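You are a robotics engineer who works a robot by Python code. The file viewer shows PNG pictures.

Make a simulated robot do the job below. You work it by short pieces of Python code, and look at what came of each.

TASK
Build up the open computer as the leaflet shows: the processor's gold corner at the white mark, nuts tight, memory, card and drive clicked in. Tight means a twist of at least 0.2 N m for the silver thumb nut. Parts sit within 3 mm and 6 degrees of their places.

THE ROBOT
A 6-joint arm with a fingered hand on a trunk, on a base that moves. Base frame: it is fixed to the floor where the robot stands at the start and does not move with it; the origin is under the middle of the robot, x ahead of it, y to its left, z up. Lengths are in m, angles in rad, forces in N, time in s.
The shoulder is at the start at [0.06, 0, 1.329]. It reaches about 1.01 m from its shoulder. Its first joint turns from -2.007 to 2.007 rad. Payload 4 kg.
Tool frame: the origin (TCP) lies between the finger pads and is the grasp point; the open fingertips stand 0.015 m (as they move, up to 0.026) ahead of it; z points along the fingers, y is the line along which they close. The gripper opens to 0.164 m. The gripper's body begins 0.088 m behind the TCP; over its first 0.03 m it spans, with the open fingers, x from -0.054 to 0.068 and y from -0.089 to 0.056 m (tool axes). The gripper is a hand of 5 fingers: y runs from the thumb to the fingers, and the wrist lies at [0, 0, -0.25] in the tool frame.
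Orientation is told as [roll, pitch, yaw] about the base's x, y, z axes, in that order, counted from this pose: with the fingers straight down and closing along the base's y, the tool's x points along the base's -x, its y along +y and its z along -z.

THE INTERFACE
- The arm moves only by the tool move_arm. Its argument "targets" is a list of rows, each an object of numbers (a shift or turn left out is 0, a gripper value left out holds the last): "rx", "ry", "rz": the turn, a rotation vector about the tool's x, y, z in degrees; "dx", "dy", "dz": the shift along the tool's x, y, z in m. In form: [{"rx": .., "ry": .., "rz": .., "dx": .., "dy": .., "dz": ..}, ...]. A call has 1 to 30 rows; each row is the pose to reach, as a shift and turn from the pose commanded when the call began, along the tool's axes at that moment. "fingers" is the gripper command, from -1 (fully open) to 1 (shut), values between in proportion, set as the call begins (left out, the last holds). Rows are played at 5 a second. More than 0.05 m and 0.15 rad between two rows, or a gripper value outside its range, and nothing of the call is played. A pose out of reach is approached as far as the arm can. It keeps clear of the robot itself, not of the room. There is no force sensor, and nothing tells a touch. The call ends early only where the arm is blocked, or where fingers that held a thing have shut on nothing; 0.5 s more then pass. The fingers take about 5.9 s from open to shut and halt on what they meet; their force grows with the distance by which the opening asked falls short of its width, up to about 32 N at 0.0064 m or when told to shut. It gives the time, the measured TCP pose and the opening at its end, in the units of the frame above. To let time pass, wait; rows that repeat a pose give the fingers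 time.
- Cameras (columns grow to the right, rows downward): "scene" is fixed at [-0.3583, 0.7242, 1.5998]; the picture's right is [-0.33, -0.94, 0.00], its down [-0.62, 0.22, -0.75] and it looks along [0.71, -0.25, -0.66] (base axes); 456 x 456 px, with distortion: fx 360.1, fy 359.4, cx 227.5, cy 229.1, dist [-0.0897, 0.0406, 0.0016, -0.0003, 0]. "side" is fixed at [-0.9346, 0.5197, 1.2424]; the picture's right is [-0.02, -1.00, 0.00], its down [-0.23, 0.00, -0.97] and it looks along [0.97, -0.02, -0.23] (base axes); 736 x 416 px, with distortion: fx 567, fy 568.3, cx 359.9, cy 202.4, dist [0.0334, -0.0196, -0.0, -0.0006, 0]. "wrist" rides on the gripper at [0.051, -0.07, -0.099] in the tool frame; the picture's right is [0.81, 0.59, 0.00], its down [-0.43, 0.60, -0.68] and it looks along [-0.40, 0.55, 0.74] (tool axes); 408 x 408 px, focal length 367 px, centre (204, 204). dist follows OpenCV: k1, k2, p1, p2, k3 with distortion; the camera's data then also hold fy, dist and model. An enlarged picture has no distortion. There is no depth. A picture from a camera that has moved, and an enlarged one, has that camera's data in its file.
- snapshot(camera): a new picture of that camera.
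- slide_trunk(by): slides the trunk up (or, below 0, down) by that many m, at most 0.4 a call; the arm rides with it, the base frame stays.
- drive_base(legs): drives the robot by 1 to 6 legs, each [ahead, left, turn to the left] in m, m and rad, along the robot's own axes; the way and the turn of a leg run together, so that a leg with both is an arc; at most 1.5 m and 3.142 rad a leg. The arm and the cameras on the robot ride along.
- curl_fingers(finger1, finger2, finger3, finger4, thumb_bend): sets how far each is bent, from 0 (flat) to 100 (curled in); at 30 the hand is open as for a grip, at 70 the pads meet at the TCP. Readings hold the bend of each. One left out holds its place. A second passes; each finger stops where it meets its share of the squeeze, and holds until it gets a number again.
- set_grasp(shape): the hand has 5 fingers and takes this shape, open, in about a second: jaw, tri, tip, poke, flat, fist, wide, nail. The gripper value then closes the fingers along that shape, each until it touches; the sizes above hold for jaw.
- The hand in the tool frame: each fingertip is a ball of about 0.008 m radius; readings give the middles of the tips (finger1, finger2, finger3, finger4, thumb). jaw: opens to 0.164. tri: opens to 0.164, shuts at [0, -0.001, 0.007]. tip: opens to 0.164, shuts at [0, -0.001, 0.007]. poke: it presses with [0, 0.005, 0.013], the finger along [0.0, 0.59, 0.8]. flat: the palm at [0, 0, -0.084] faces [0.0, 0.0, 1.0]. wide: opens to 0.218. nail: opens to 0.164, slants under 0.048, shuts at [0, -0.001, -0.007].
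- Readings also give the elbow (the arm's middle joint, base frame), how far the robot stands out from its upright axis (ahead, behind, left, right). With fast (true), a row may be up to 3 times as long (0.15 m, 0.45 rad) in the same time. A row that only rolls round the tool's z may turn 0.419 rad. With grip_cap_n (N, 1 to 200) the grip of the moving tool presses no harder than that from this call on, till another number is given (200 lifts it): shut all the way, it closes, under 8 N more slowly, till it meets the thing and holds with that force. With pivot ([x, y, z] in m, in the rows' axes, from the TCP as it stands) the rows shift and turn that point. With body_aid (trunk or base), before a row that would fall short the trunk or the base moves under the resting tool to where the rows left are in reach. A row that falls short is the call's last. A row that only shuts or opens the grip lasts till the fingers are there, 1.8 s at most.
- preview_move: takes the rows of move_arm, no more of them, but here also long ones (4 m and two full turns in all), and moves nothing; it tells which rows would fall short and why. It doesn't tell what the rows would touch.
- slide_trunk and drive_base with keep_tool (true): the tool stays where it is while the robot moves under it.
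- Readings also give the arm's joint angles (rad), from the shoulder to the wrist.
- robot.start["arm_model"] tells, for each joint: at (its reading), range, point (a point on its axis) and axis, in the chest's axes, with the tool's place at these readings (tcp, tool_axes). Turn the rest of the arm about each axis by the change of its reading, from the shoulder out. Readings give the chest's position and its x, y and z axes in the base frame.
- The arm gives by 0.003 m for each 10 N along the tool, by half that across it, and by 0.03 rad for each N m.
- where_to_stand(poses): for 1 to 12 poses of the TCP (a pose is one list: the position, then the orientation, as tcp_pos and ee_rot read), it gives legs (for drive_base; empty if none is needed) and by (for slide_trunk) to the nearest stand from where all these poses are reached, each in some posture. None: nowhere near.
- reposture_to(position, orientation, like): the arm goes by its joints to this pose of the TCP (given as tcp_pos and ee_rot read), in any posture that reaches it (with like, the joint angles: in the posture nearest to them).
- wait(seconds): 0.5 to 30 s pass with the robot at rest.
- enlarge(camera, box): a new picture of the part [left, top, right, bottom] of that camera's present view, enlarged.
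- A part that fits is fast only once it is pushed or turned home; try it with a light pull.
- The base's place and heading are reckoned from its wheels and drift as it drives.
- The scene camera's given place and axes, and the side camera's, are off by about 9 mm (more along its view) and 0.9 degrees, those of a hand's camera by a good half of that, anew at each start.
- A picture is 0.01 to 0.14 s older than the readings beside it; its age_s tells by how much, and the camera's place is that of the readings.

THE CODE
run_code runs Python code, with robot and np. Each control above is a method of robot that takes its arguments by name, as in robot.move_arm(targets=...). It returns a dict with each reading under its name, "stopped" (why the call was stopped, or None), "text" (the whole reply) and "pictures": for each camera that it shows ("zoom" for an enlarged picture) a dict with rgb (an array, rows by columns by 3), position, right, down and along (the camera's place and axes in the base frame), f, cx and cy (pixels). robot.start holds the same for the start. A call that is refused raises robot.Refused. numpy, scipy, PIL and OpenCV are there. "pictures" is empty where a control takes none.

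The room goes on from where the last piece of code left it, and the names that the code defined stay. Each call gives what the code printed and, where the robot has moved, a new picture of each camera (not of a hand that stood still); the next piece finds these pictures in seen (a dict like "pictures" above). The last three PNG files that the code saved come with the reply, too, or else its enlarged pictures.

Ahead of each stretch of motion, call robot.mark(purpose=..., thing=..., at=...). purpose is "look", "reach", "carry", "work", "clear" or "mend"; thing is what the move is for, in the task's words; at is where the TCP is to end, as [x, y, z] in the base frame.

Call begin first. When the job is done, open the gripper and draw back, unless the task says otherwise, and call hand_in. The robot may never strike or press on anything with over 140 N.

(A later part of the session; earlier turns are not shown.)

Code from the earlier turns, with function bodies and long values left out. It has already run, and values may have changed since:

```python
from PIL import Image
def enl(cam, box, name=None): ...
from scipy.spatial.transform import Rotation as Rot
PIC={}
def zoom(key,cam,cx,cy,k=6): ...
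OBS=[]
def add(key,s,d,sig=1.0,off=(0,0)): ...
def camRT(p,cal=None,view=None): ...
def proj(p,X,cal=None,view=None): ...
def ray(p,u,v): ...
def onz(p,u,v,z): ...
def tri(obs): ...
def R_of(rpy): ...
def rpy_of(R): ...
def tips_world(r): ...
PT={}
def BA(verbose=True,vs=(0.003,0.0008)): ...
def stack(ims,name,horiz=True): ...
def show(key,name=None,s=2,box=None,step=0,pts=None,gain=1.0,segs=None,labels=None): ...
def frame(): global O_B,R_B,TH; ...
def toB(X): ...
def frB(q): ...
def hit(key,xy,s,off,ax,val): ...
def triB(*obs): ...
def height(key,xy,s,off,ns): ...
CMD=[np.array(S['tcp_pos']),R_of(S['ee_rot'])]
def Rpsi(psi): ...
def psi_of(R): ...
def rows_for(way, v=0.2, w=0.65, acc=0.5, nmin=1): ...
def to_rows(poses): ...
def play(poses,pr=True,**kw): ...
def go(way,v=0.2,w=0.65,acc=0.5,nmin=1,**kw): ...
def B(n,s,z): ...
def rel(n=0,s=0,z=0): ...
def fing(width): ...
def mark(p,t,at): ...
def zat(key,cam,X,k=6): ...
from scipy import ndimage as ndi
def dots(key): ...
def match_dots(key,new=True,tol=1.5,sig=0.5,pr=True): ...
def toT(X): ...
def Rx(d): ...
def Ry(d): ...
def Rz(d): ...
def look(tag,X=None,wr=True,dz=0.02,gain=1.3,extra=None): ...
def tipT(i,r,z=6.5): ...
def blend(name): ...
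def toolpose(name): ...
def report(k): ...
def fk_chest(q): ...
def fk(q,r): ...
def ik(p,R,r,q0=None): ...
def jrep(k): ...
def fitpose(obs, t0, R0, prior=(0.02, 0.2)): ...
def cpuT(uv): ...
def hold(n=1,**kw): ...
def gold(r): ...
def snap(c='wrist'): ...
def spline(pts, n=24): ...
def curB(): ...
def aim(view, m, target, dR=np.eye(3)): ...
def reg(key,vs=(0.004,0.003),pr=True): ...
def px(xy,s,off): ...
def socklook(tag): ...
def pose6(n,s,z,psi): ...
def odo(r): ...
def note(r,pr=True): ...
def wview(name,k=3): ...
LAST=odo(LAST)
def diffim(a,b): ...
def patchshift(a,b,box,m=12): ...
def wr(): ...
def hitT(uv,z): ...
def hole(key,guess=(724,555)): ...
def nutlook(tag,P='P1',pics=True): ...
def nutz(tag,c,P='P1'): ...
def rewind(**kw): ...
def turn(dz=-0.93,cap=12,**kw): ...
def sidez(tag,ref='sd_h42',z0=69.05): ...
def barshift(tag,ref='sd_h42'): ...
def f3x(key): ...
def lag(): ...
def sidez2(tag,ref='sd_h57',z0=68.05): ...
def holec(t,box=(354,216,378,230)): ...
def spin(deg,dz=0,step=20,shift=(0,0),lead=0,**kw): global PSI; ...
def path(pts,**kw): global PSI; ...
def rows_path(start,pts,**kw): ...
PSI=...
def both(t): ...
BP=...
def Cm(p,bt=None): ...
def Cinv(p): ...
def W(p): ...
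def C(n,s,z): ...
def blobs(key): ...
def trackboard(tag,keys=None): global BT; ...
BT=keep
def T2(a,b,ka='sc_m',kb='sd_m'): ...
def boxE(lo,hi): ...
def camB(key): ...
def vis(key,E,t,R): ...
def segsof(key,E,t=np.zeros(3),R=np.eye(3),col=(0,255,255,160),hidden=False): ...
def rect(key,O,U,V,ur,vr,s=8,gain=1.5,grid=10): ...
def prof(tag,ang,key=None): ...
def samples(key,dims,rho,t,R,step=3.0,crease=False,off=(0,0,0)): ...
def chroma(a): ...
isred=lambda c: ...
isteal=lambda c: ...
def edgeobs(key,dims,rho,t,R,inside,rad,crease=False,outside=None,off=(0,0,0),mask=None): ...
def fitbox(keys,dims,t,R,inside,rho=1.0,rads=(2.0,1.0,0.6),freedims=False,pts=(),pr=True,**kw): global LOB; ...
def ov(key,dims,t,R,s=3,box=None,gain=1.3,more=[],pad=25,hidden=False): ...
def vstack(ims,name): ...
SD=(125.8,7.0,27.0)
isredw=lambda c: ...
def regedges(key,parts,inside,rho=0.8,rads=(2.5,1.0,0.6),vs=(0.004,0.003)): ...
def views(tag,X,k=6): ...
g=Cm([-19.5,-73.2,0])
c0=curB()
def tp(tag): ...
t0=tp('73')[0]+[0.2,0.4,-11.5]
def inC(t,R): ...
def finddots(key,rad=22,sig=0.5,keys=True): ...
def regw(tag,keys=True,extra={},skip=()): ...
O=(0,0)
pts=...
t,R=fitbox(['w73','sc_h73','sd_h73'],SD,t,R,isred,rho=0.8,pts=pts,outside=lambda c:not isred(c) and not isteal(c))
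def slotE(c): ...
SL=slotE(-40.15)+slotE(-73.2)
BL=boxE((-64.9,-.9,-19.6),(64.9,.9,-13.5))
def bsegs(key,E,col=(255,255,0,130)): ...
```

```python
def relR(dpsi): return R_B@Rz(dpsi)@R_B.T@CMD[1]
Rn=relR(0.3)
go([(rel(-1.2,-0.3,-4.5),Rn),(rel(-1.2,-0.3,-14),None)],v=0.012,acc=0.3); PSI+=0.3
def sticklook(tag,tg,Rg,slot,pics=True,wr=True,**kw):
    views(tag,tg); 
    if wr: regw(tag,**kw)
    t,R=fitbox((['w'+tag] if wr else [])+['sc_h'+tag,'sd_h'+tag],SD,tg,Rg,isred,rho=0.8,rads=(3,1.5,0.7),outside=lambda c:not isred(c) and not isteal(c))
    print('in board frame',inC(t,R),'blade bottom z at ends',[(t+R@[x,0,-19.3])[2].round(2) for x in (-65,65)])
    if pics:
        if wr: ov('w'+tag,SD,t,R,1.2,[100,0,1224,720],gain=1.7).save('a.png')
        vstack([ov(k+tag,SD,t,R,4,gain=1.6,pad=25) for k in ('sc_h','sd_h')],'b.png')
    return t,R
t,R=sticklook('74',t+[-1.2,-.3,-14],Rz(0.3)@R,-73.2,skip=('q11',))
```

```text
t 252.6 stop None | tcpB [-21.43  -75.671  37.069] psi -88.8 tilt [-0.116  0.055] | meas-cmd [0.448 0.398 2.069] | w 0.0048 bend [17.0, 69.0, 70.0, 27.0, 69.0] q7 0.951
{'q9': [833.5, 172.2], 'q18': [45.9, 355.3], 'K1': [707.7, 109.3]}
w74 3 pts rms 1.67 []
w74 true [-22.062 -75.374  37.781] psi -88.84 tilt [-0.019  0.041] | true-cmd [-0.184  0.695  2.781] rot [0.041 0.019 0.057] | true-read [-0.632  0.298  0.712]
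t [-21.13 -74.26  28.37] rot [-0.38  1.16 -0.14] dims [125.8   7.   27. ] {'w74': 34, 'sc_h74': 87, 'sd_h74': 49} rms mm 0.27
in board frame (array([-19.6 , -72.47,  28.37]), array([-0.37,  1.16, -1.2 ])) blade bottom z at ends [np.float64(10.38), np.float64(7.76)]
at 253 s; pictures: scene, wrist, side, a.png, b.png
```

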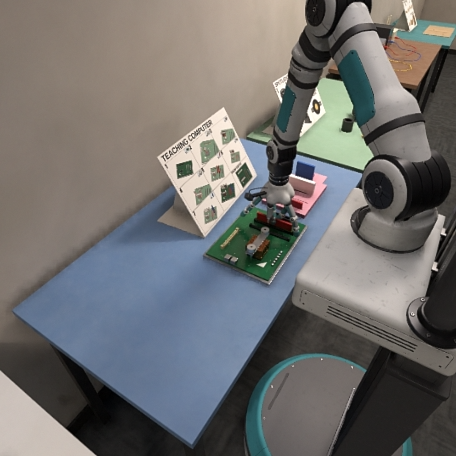

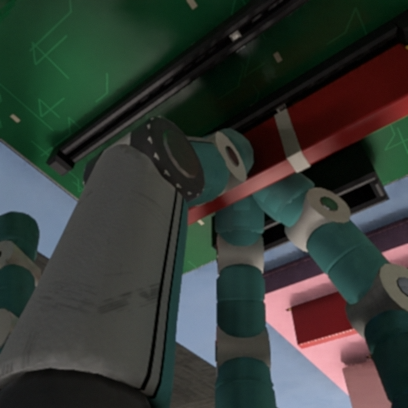

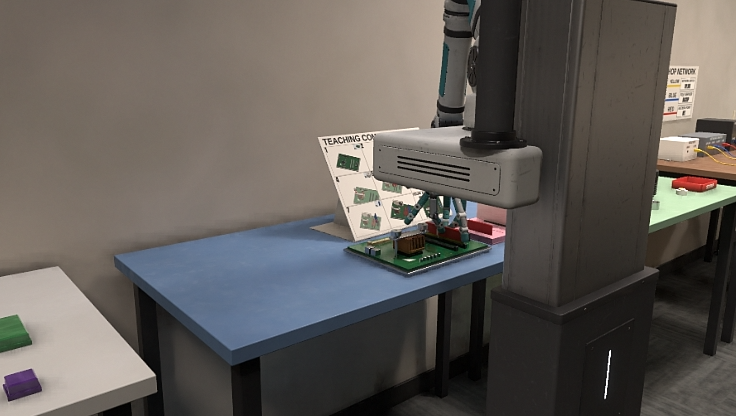

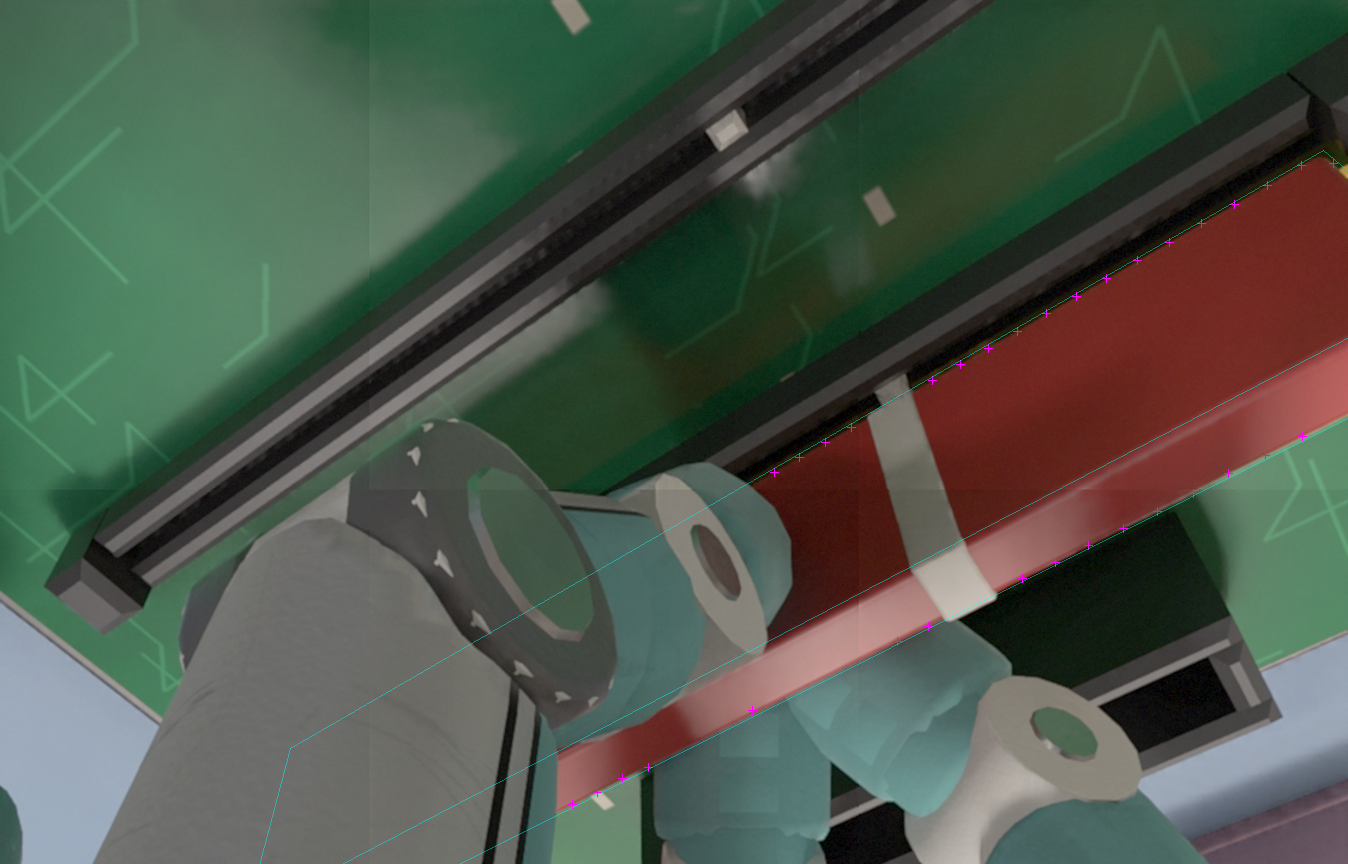

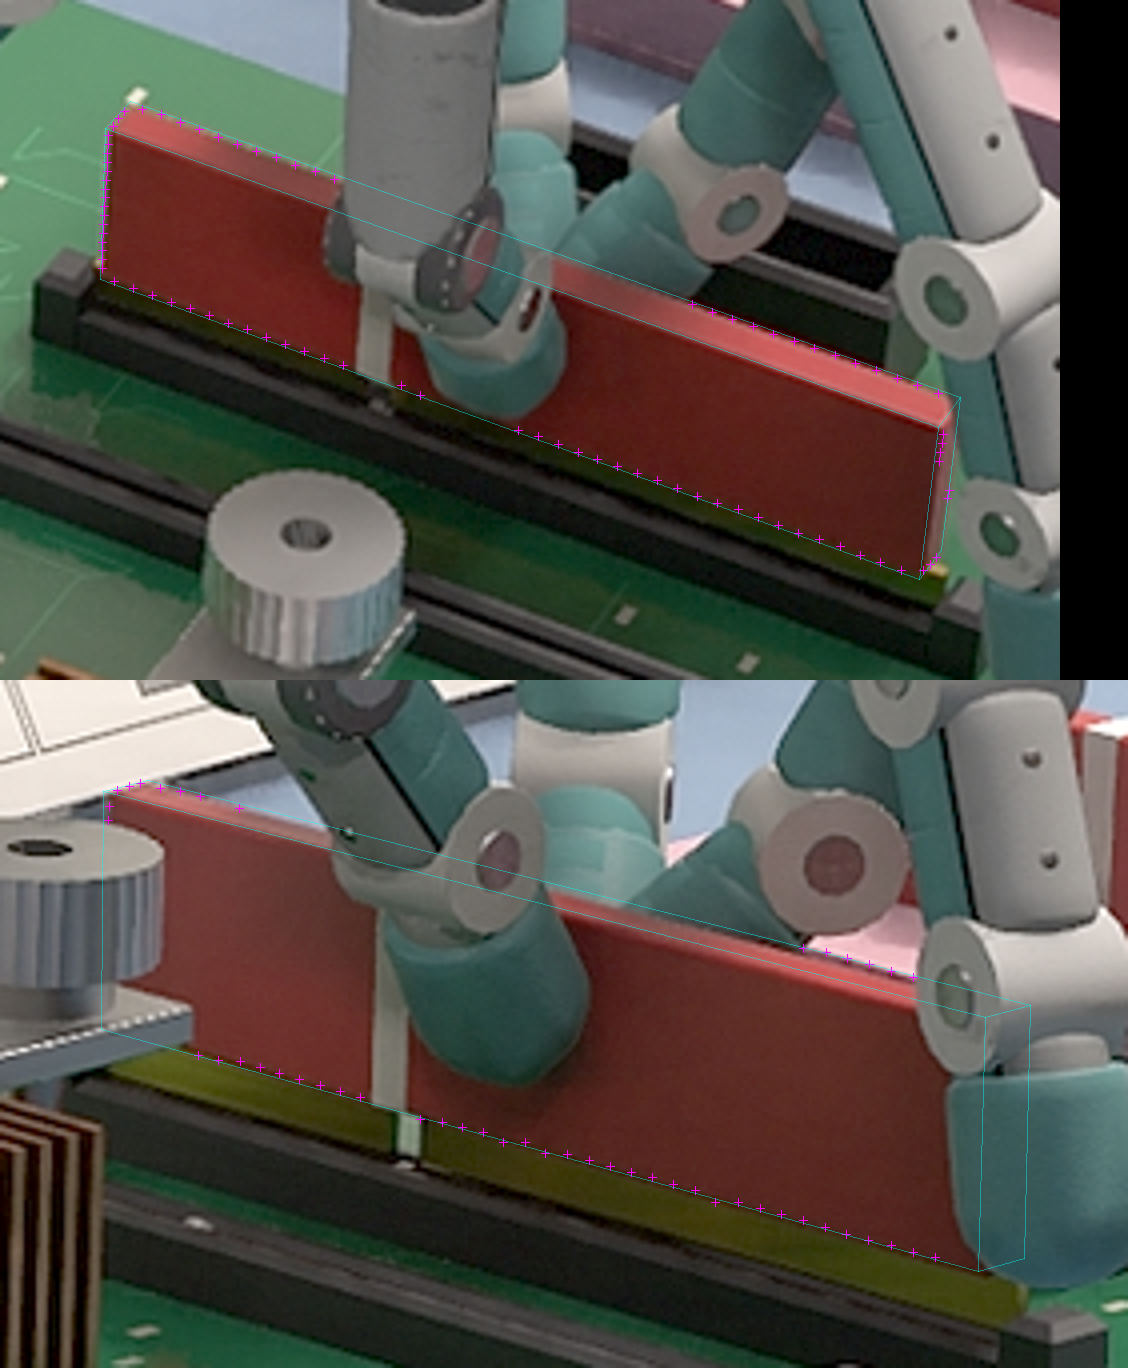

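```python
strict=lambda c:(c[0]>1.75*c[1])&(c[0]>1.7*c[2])&(c[0]>45)
t,R=fitbox(['w74','sc_h74','sd_h74'],SD,Cm([-19.5,-73.1,27.6]),Rz(1.06),strict,rho=0.8,rads=(1.0,0.7,0.5),outside=lambda c:not isred(c) and not isteal(c))
print(inC(t,R),[(t+R@[x,0,-19.3])[2].round(2) for x in (-65,65)])
LOB=[]
vstack([stack([show('sd_h74',None,12,b,gain=2.2) for b in ([228,195,278,235],[305,215,355,255],[455,250,505,290])]),
        stack([show('sc_h74',None,12,b,gain=2.2) for b in ([100,185,150,225],[170,210,220,250],[305,260,355,300])])],'a.png')
stack([show('w74',None,6,[780,260,920,400],gain=2.2),show('w74',None,6,[1084,30,1224,170],gain=2.2)],'b.png')
vstack([ov(k+'74',SD,t,R,4,gain=1.9,pad=25,more=segsof(k+'74',BL,t,R)) for k in ('sc_h','sd_h')],'c.png')
```

```text
t [-21.28 -74.25  28.43] rot [-0.54  1.03  0.05] dims [125.8   7.   27. ] {'w74': 33, 'sc_h74': 63, 'sd_h74': 33} rms mm 0.16
(array([-19.75, -72.45,  28.43]), array([-0.53,  1.04, -1.02])) [np.float64(10.31), np.float64(7.97)]
Traceback (most recent call last):
  File "code122", line 5, in <module>
    vstack([stack([show('sd_h74',None,12,b,gain=2.2) for b in ([228,195,278,235],[305,215,355,255],[455,250,505,290])]),
            ~~~~~^^^^^^^^^^^^^^^^^^^^^^^^^^^^^^^^^^^^^^^^^^^^^^^^^^^^^^^^^^^^^^^^^^^^^^^^^^^^^^^^^^^^^^^^^^^^^^^^^^^^^^
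TypeError: stack() missing 1 required positional argument: 'name'
at 253 s; pictures: none, as the robot has not moved
```

```python
def hs(ims):
    im=Image.new('RGB',(sum(i.width for i in ims),max(i.height for i in ims))); x=0
    for i in ims: im.paste(i,(x,0)); x+=i.width
    return im
def crop(key,X,s,w,h,gain=2.2,**kw):
    u=proj(key,W(X)); return show(key,None,s,[u[0]-w/2,u[1]-h/2,u[0]+w/2,u[1]+h/2],gain=gain,**kw)
vstack([hs([crop(k,Cm([n,-73.2,9]),12,50,40) for n in (44,0,-84)]) for k in ('sd_h74','sc_h74')],'a.png')
stack([show('w74',None,6,[780,260,920,400],gain=2.2),show('w74',None,6,[1084,30,1224,170],gain=2.2)],'b.png')
vstack([ov(k+'74',SD,t,R,4,gain=1.9,pad=25,more=segsof(k+'74',BL,t,R)) for k in ('sc_h','sd_h')],'c.png')
```

```text
at 253 s; pictures: a.png, b.png, c.png
```

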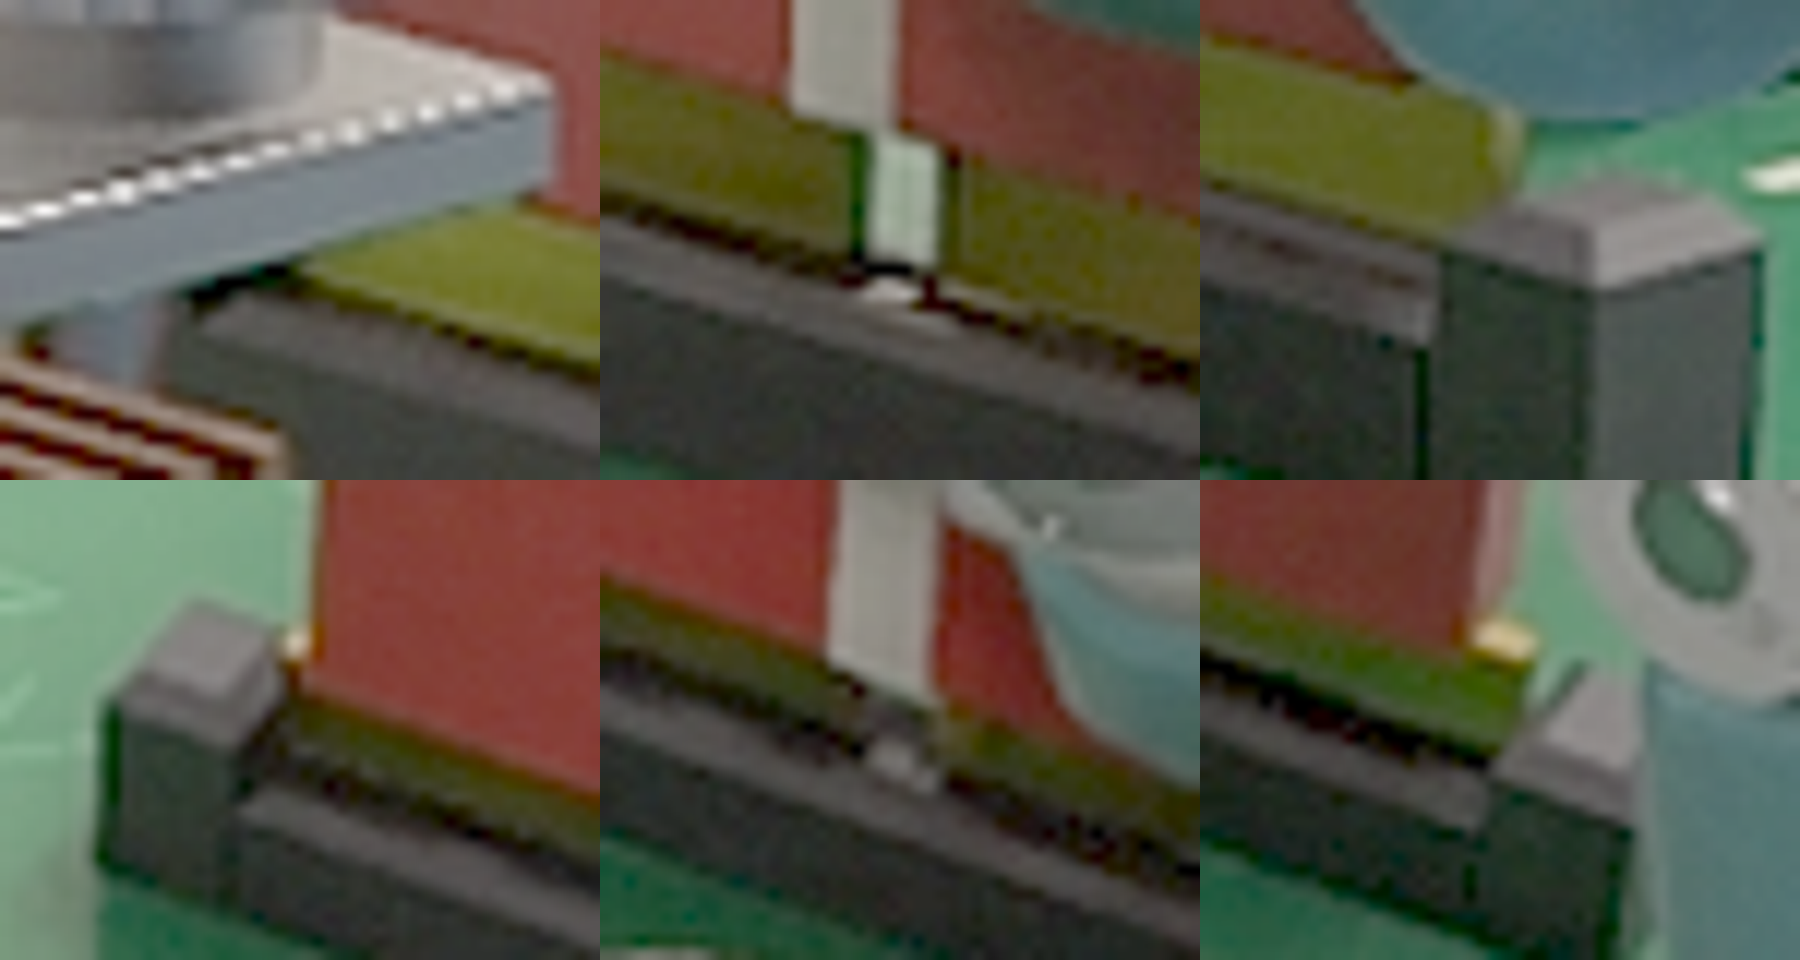

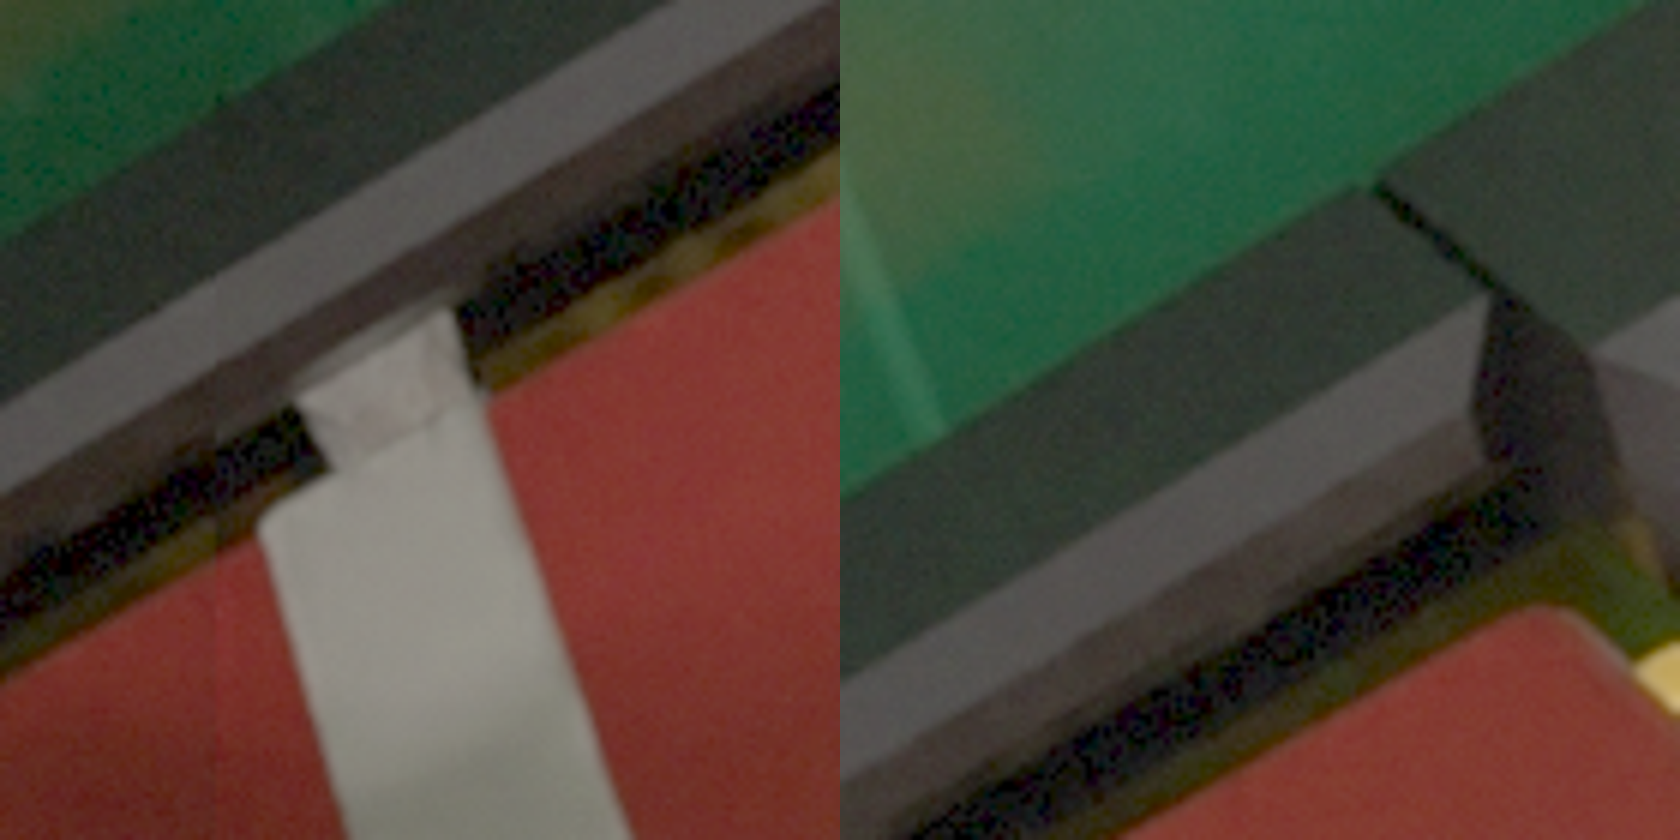

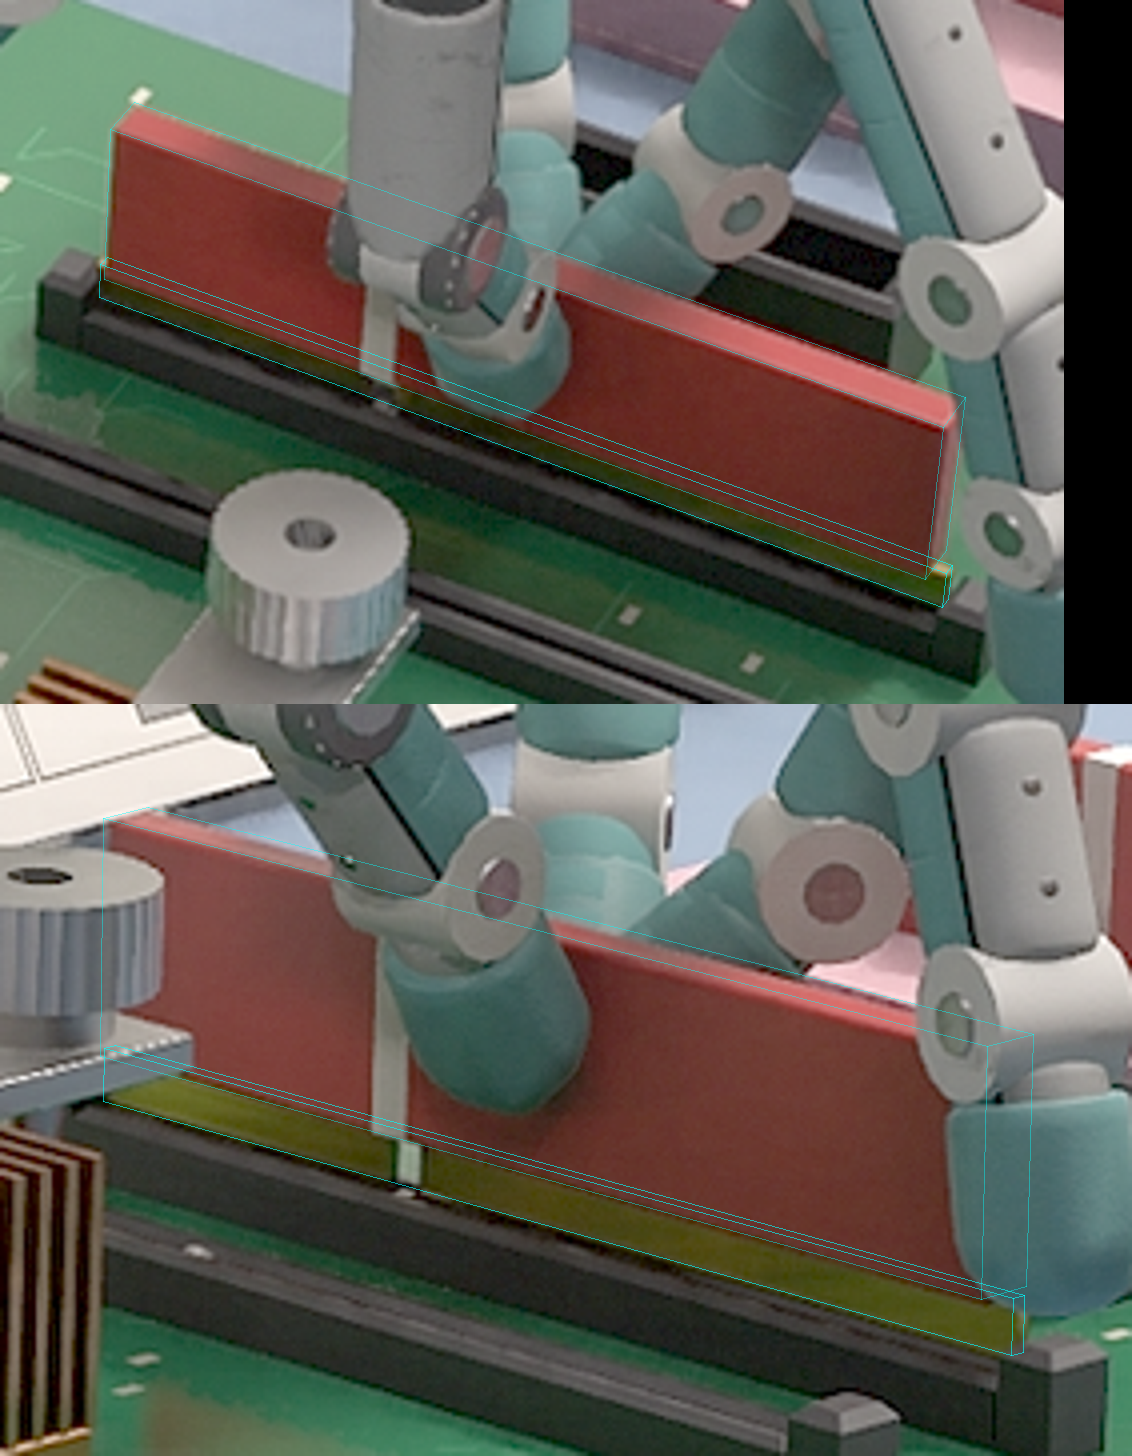

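```python
def cropuv(key,X,s,w,h,xy):
    u=proj(key,W(X)); return (int(u[0]-w/2)+xy[0]/s,int(u[1]-h/2)+xy[1]/s)
for z in (7.2,7.9): print('wrist +n corner',Cinv(hit('w74',(1209,116.7),1,O,2,z)))
a=cropuv('sc_h74',Cm([44,-73.2,9]),12,50,40,(297,168)); b=cropuv('sc_h74',Cm([-84,-73.2,9]),12,50,40,(305,160))
for z in (13,13.7): print('scene +n tab',Cinv(hit('sc_h74',a,1,O,2,z)))
for z in (15.5,16.2): print('scene -n tab',Cinv(hit('sc_h74',b,1,O,2,z)))
b1=cropuv('sc_h74',Cm([-84,-73.2,9]),12,50,40,(330,182)); c1=cropuv('sd_h74',Cm([-84,-73.2,9]),12,50,40,(283,115))
print('-n top corner',Cinv(triB(('sc_h74',b1,1,O),('sd_h74',c1,1,O))))
for s_ in (-70.5,-71.5,-72.3): print(s_,Cinv(hit('sd_h74',c1,1,O,1,Cm([-85,s_,0])[1])),Cinv(hit('sc_h74',b1,1,O,1,Cm([-85,s_,0])[1])))
print(camB('sd_h74'),camB('sc_h74'),camB('w74'))
hs([diffim('w73','w74').crop((560,60,1224,720)).resize((1328,1320))]).save('a.png')
```

```text
wrist +n corner [ 45.271 -73.407   7.2  ]
wrist +n corner [ 45.117 -73.008   7.9  ]
scene +n tab [ 45.212 -73.965  13.   ]
scene +n tab [ 44.847 -73.192  13.7  ]
scene -n tab [-83.597 -71.663  15.5  ]
scene -n tab [-83.846 -70.889  16.2  ]
-n top corner [-84.651 -71.528  14.46 ]
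-70.5 [-85.062 -70.499  14.558] [-85.278 -70.495  15.827]
-71.5 [-84.242 -71.514  14.166] [-84.956 -71.501  14.915]
-72.3 [-83.587 -72.326  13.852] [-84.698 -72.306  14.186]
[-963.152  972.498  424.894] [-373.969  769.103  784.191] [ 13.991  -1.227 135.819]
at 253 s; pictures: a.png
```

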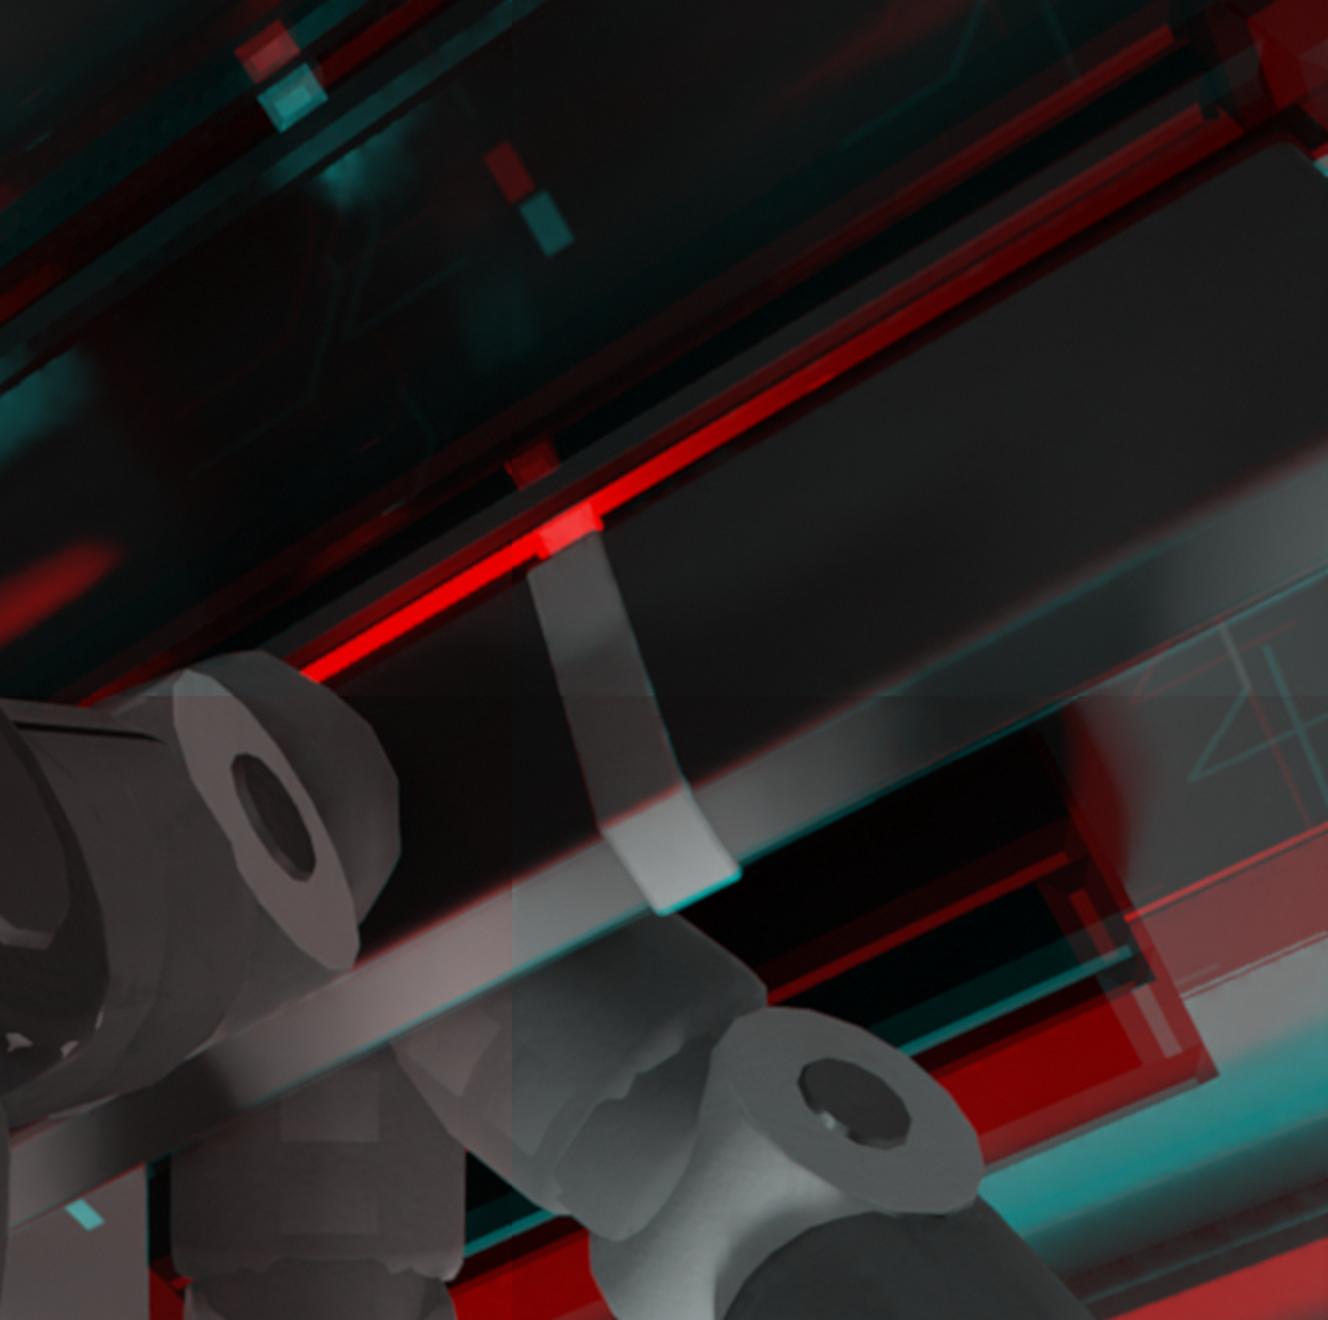

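```python
def cview(key,X,half=6,s=25,gain=1.8):
    X=W(X); R_,t_=camRT(PIC[key]); d=X-t_; d/=np.linalg.norm(d); U=np.cross(d,[0,0,1.]); U/=np.linalg.norm(U); V=np.cross(d,U)
    return rect(key,X,U,V,(-half,half),(-half,half),s=s,gain=gain,grid=2),U,V
t73=Cm([-18.26,-72.85,38.4]); R73=Rz(1.06-0.3); t74=Cm([-19.55,-73.2,27.5]); R74=Rz(1.06)
M=[(62.6,3.2,13.2),(-64.9,.9,-13.5)]
vstack([hs([cview(k+tag,tt+RR@m,half=7,s=30)[0] for m in M for k in ('sc_h','sd_h')]) for tag,tt,RR in (('73',t73,R73),('74',t74,R74))],'a.png')
for k in ('sc_h74','sd_h74'):
    _,U,V=cview(k,t74); print(k,U@R_B,V@R_B)
```

```text
sc_h74 [-0.923 -0.386  0.   ] [-0.246  0.588 -0.771]
sd_h74 [-0.744 -0.669  0.   ] [-0.182  0.202 -0.962]
at 253 s; pictures: a.png
```

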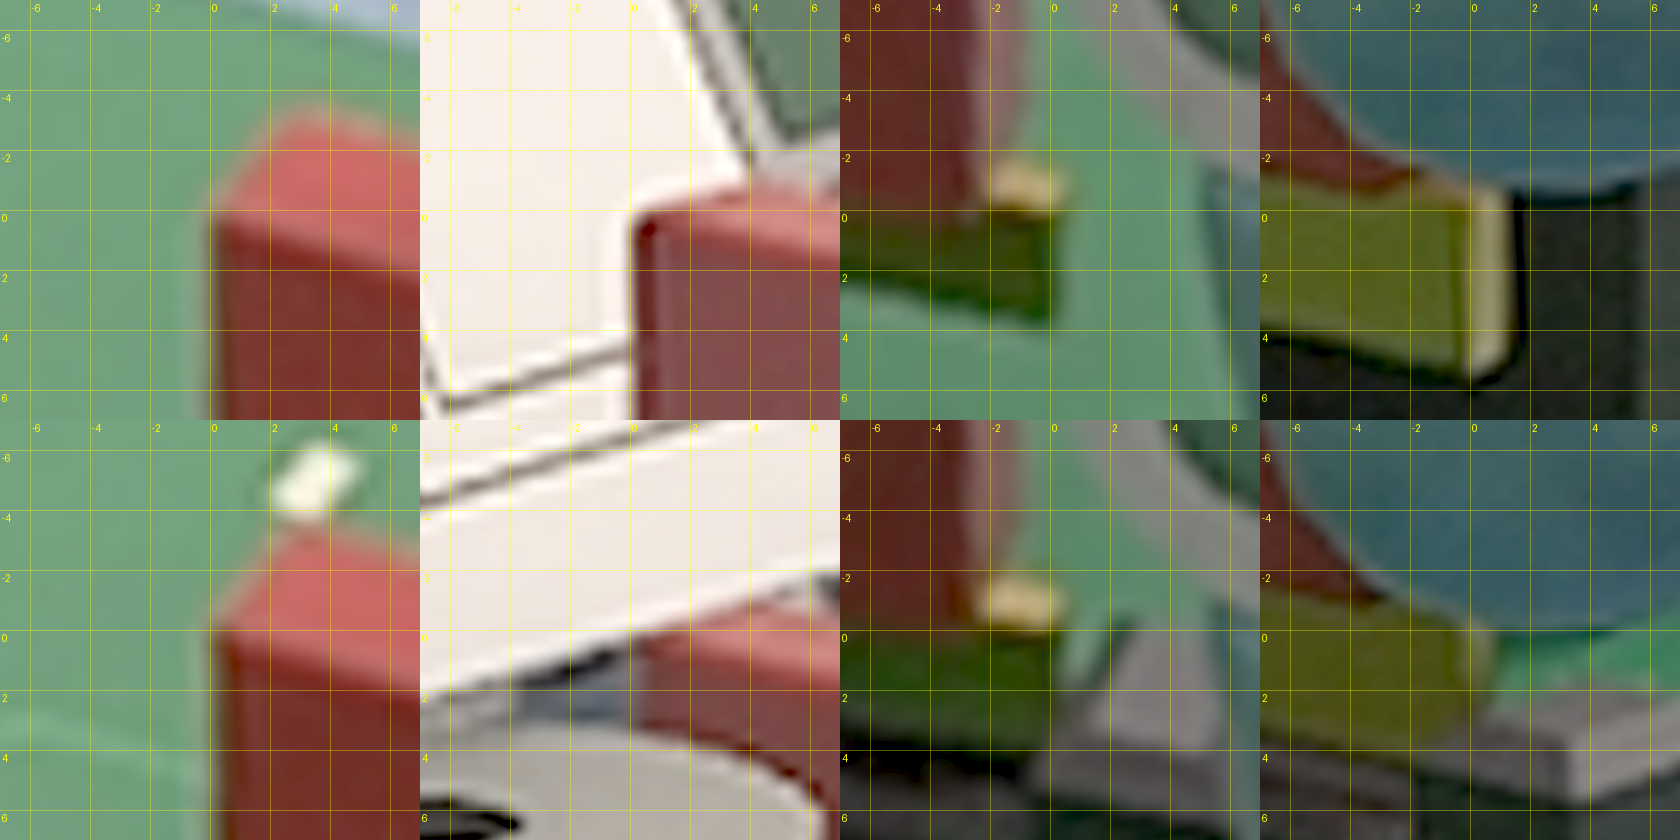

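```python
play([(rel(0,0,1.8),relR(0.1)),(rel(0.1,0,2.0),relR(0.4)),(rel(0.1,0,1.8),relR(0.7)),(rel(0.1,0,0.8),relR(0.75)),(rel(0.1,0,-0.4),relR(0.65)),(rel(0.1,0,-1.2),relR(0.6))]); PSI+=0.6
isred0=isred; isred=strict
t,R=sticklook('75',Cm([-19.5,-73.2,25.5]),Rz(1.06),-73.2,skip=('q11',))
vstack([hs([crop(k,Cm([n,-73.2,9]),12,50,40) for n in (44,0,-84)]) for k in ('sd_h75','sc_h75')],'c.png')
```

```text
t 254.3 stop None | tcpB [-22.051 -73.25   36.369] psi -88.5 tilt [-0.112 -0.117] | meas-cmd [-0.273  2.819  2.569] | w 0.0052 bend [17.0, 69.0, 70.0, 27.0, 69.0] q7 0.948
{'q8': [602.4, 672.3], 'q9': [839.7, 178.6], 'q18': [44.8, 356.9], 'K1': [713.5, 115.3], 'K2': [861.7, 355.4]}
w75 5 pts rms 10.04 [('K1', np.float64(3.1)), ('K2', np.float64(22.2))]
w75 true [-22.148 -74.854  36.509] psi -88.42 tilt [-0.179 -0.106] | true-cmd [-0.37   1.216  2.709] rot [-0.106  0.179 -0.123] | true-read [-0.096 -1.604  0.141]
t [-21.51 -73.88  27.38] rot [-2.01  0.06  0.62] dims [125.8   7.   27. ] {'w75': 29, 'sc_h75': 66, 'sd_h75': 25} rms mm 0.20
in board frame (array([-19.97, -72.08,  27.38]), array([-2.01,  0.08, -0.45])) blade bottom z at ends [np.float64(8.18), np.float64(8.01)]
at 254 s; pictures: scene, wrist, side, a.png, b.png, c.png
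```

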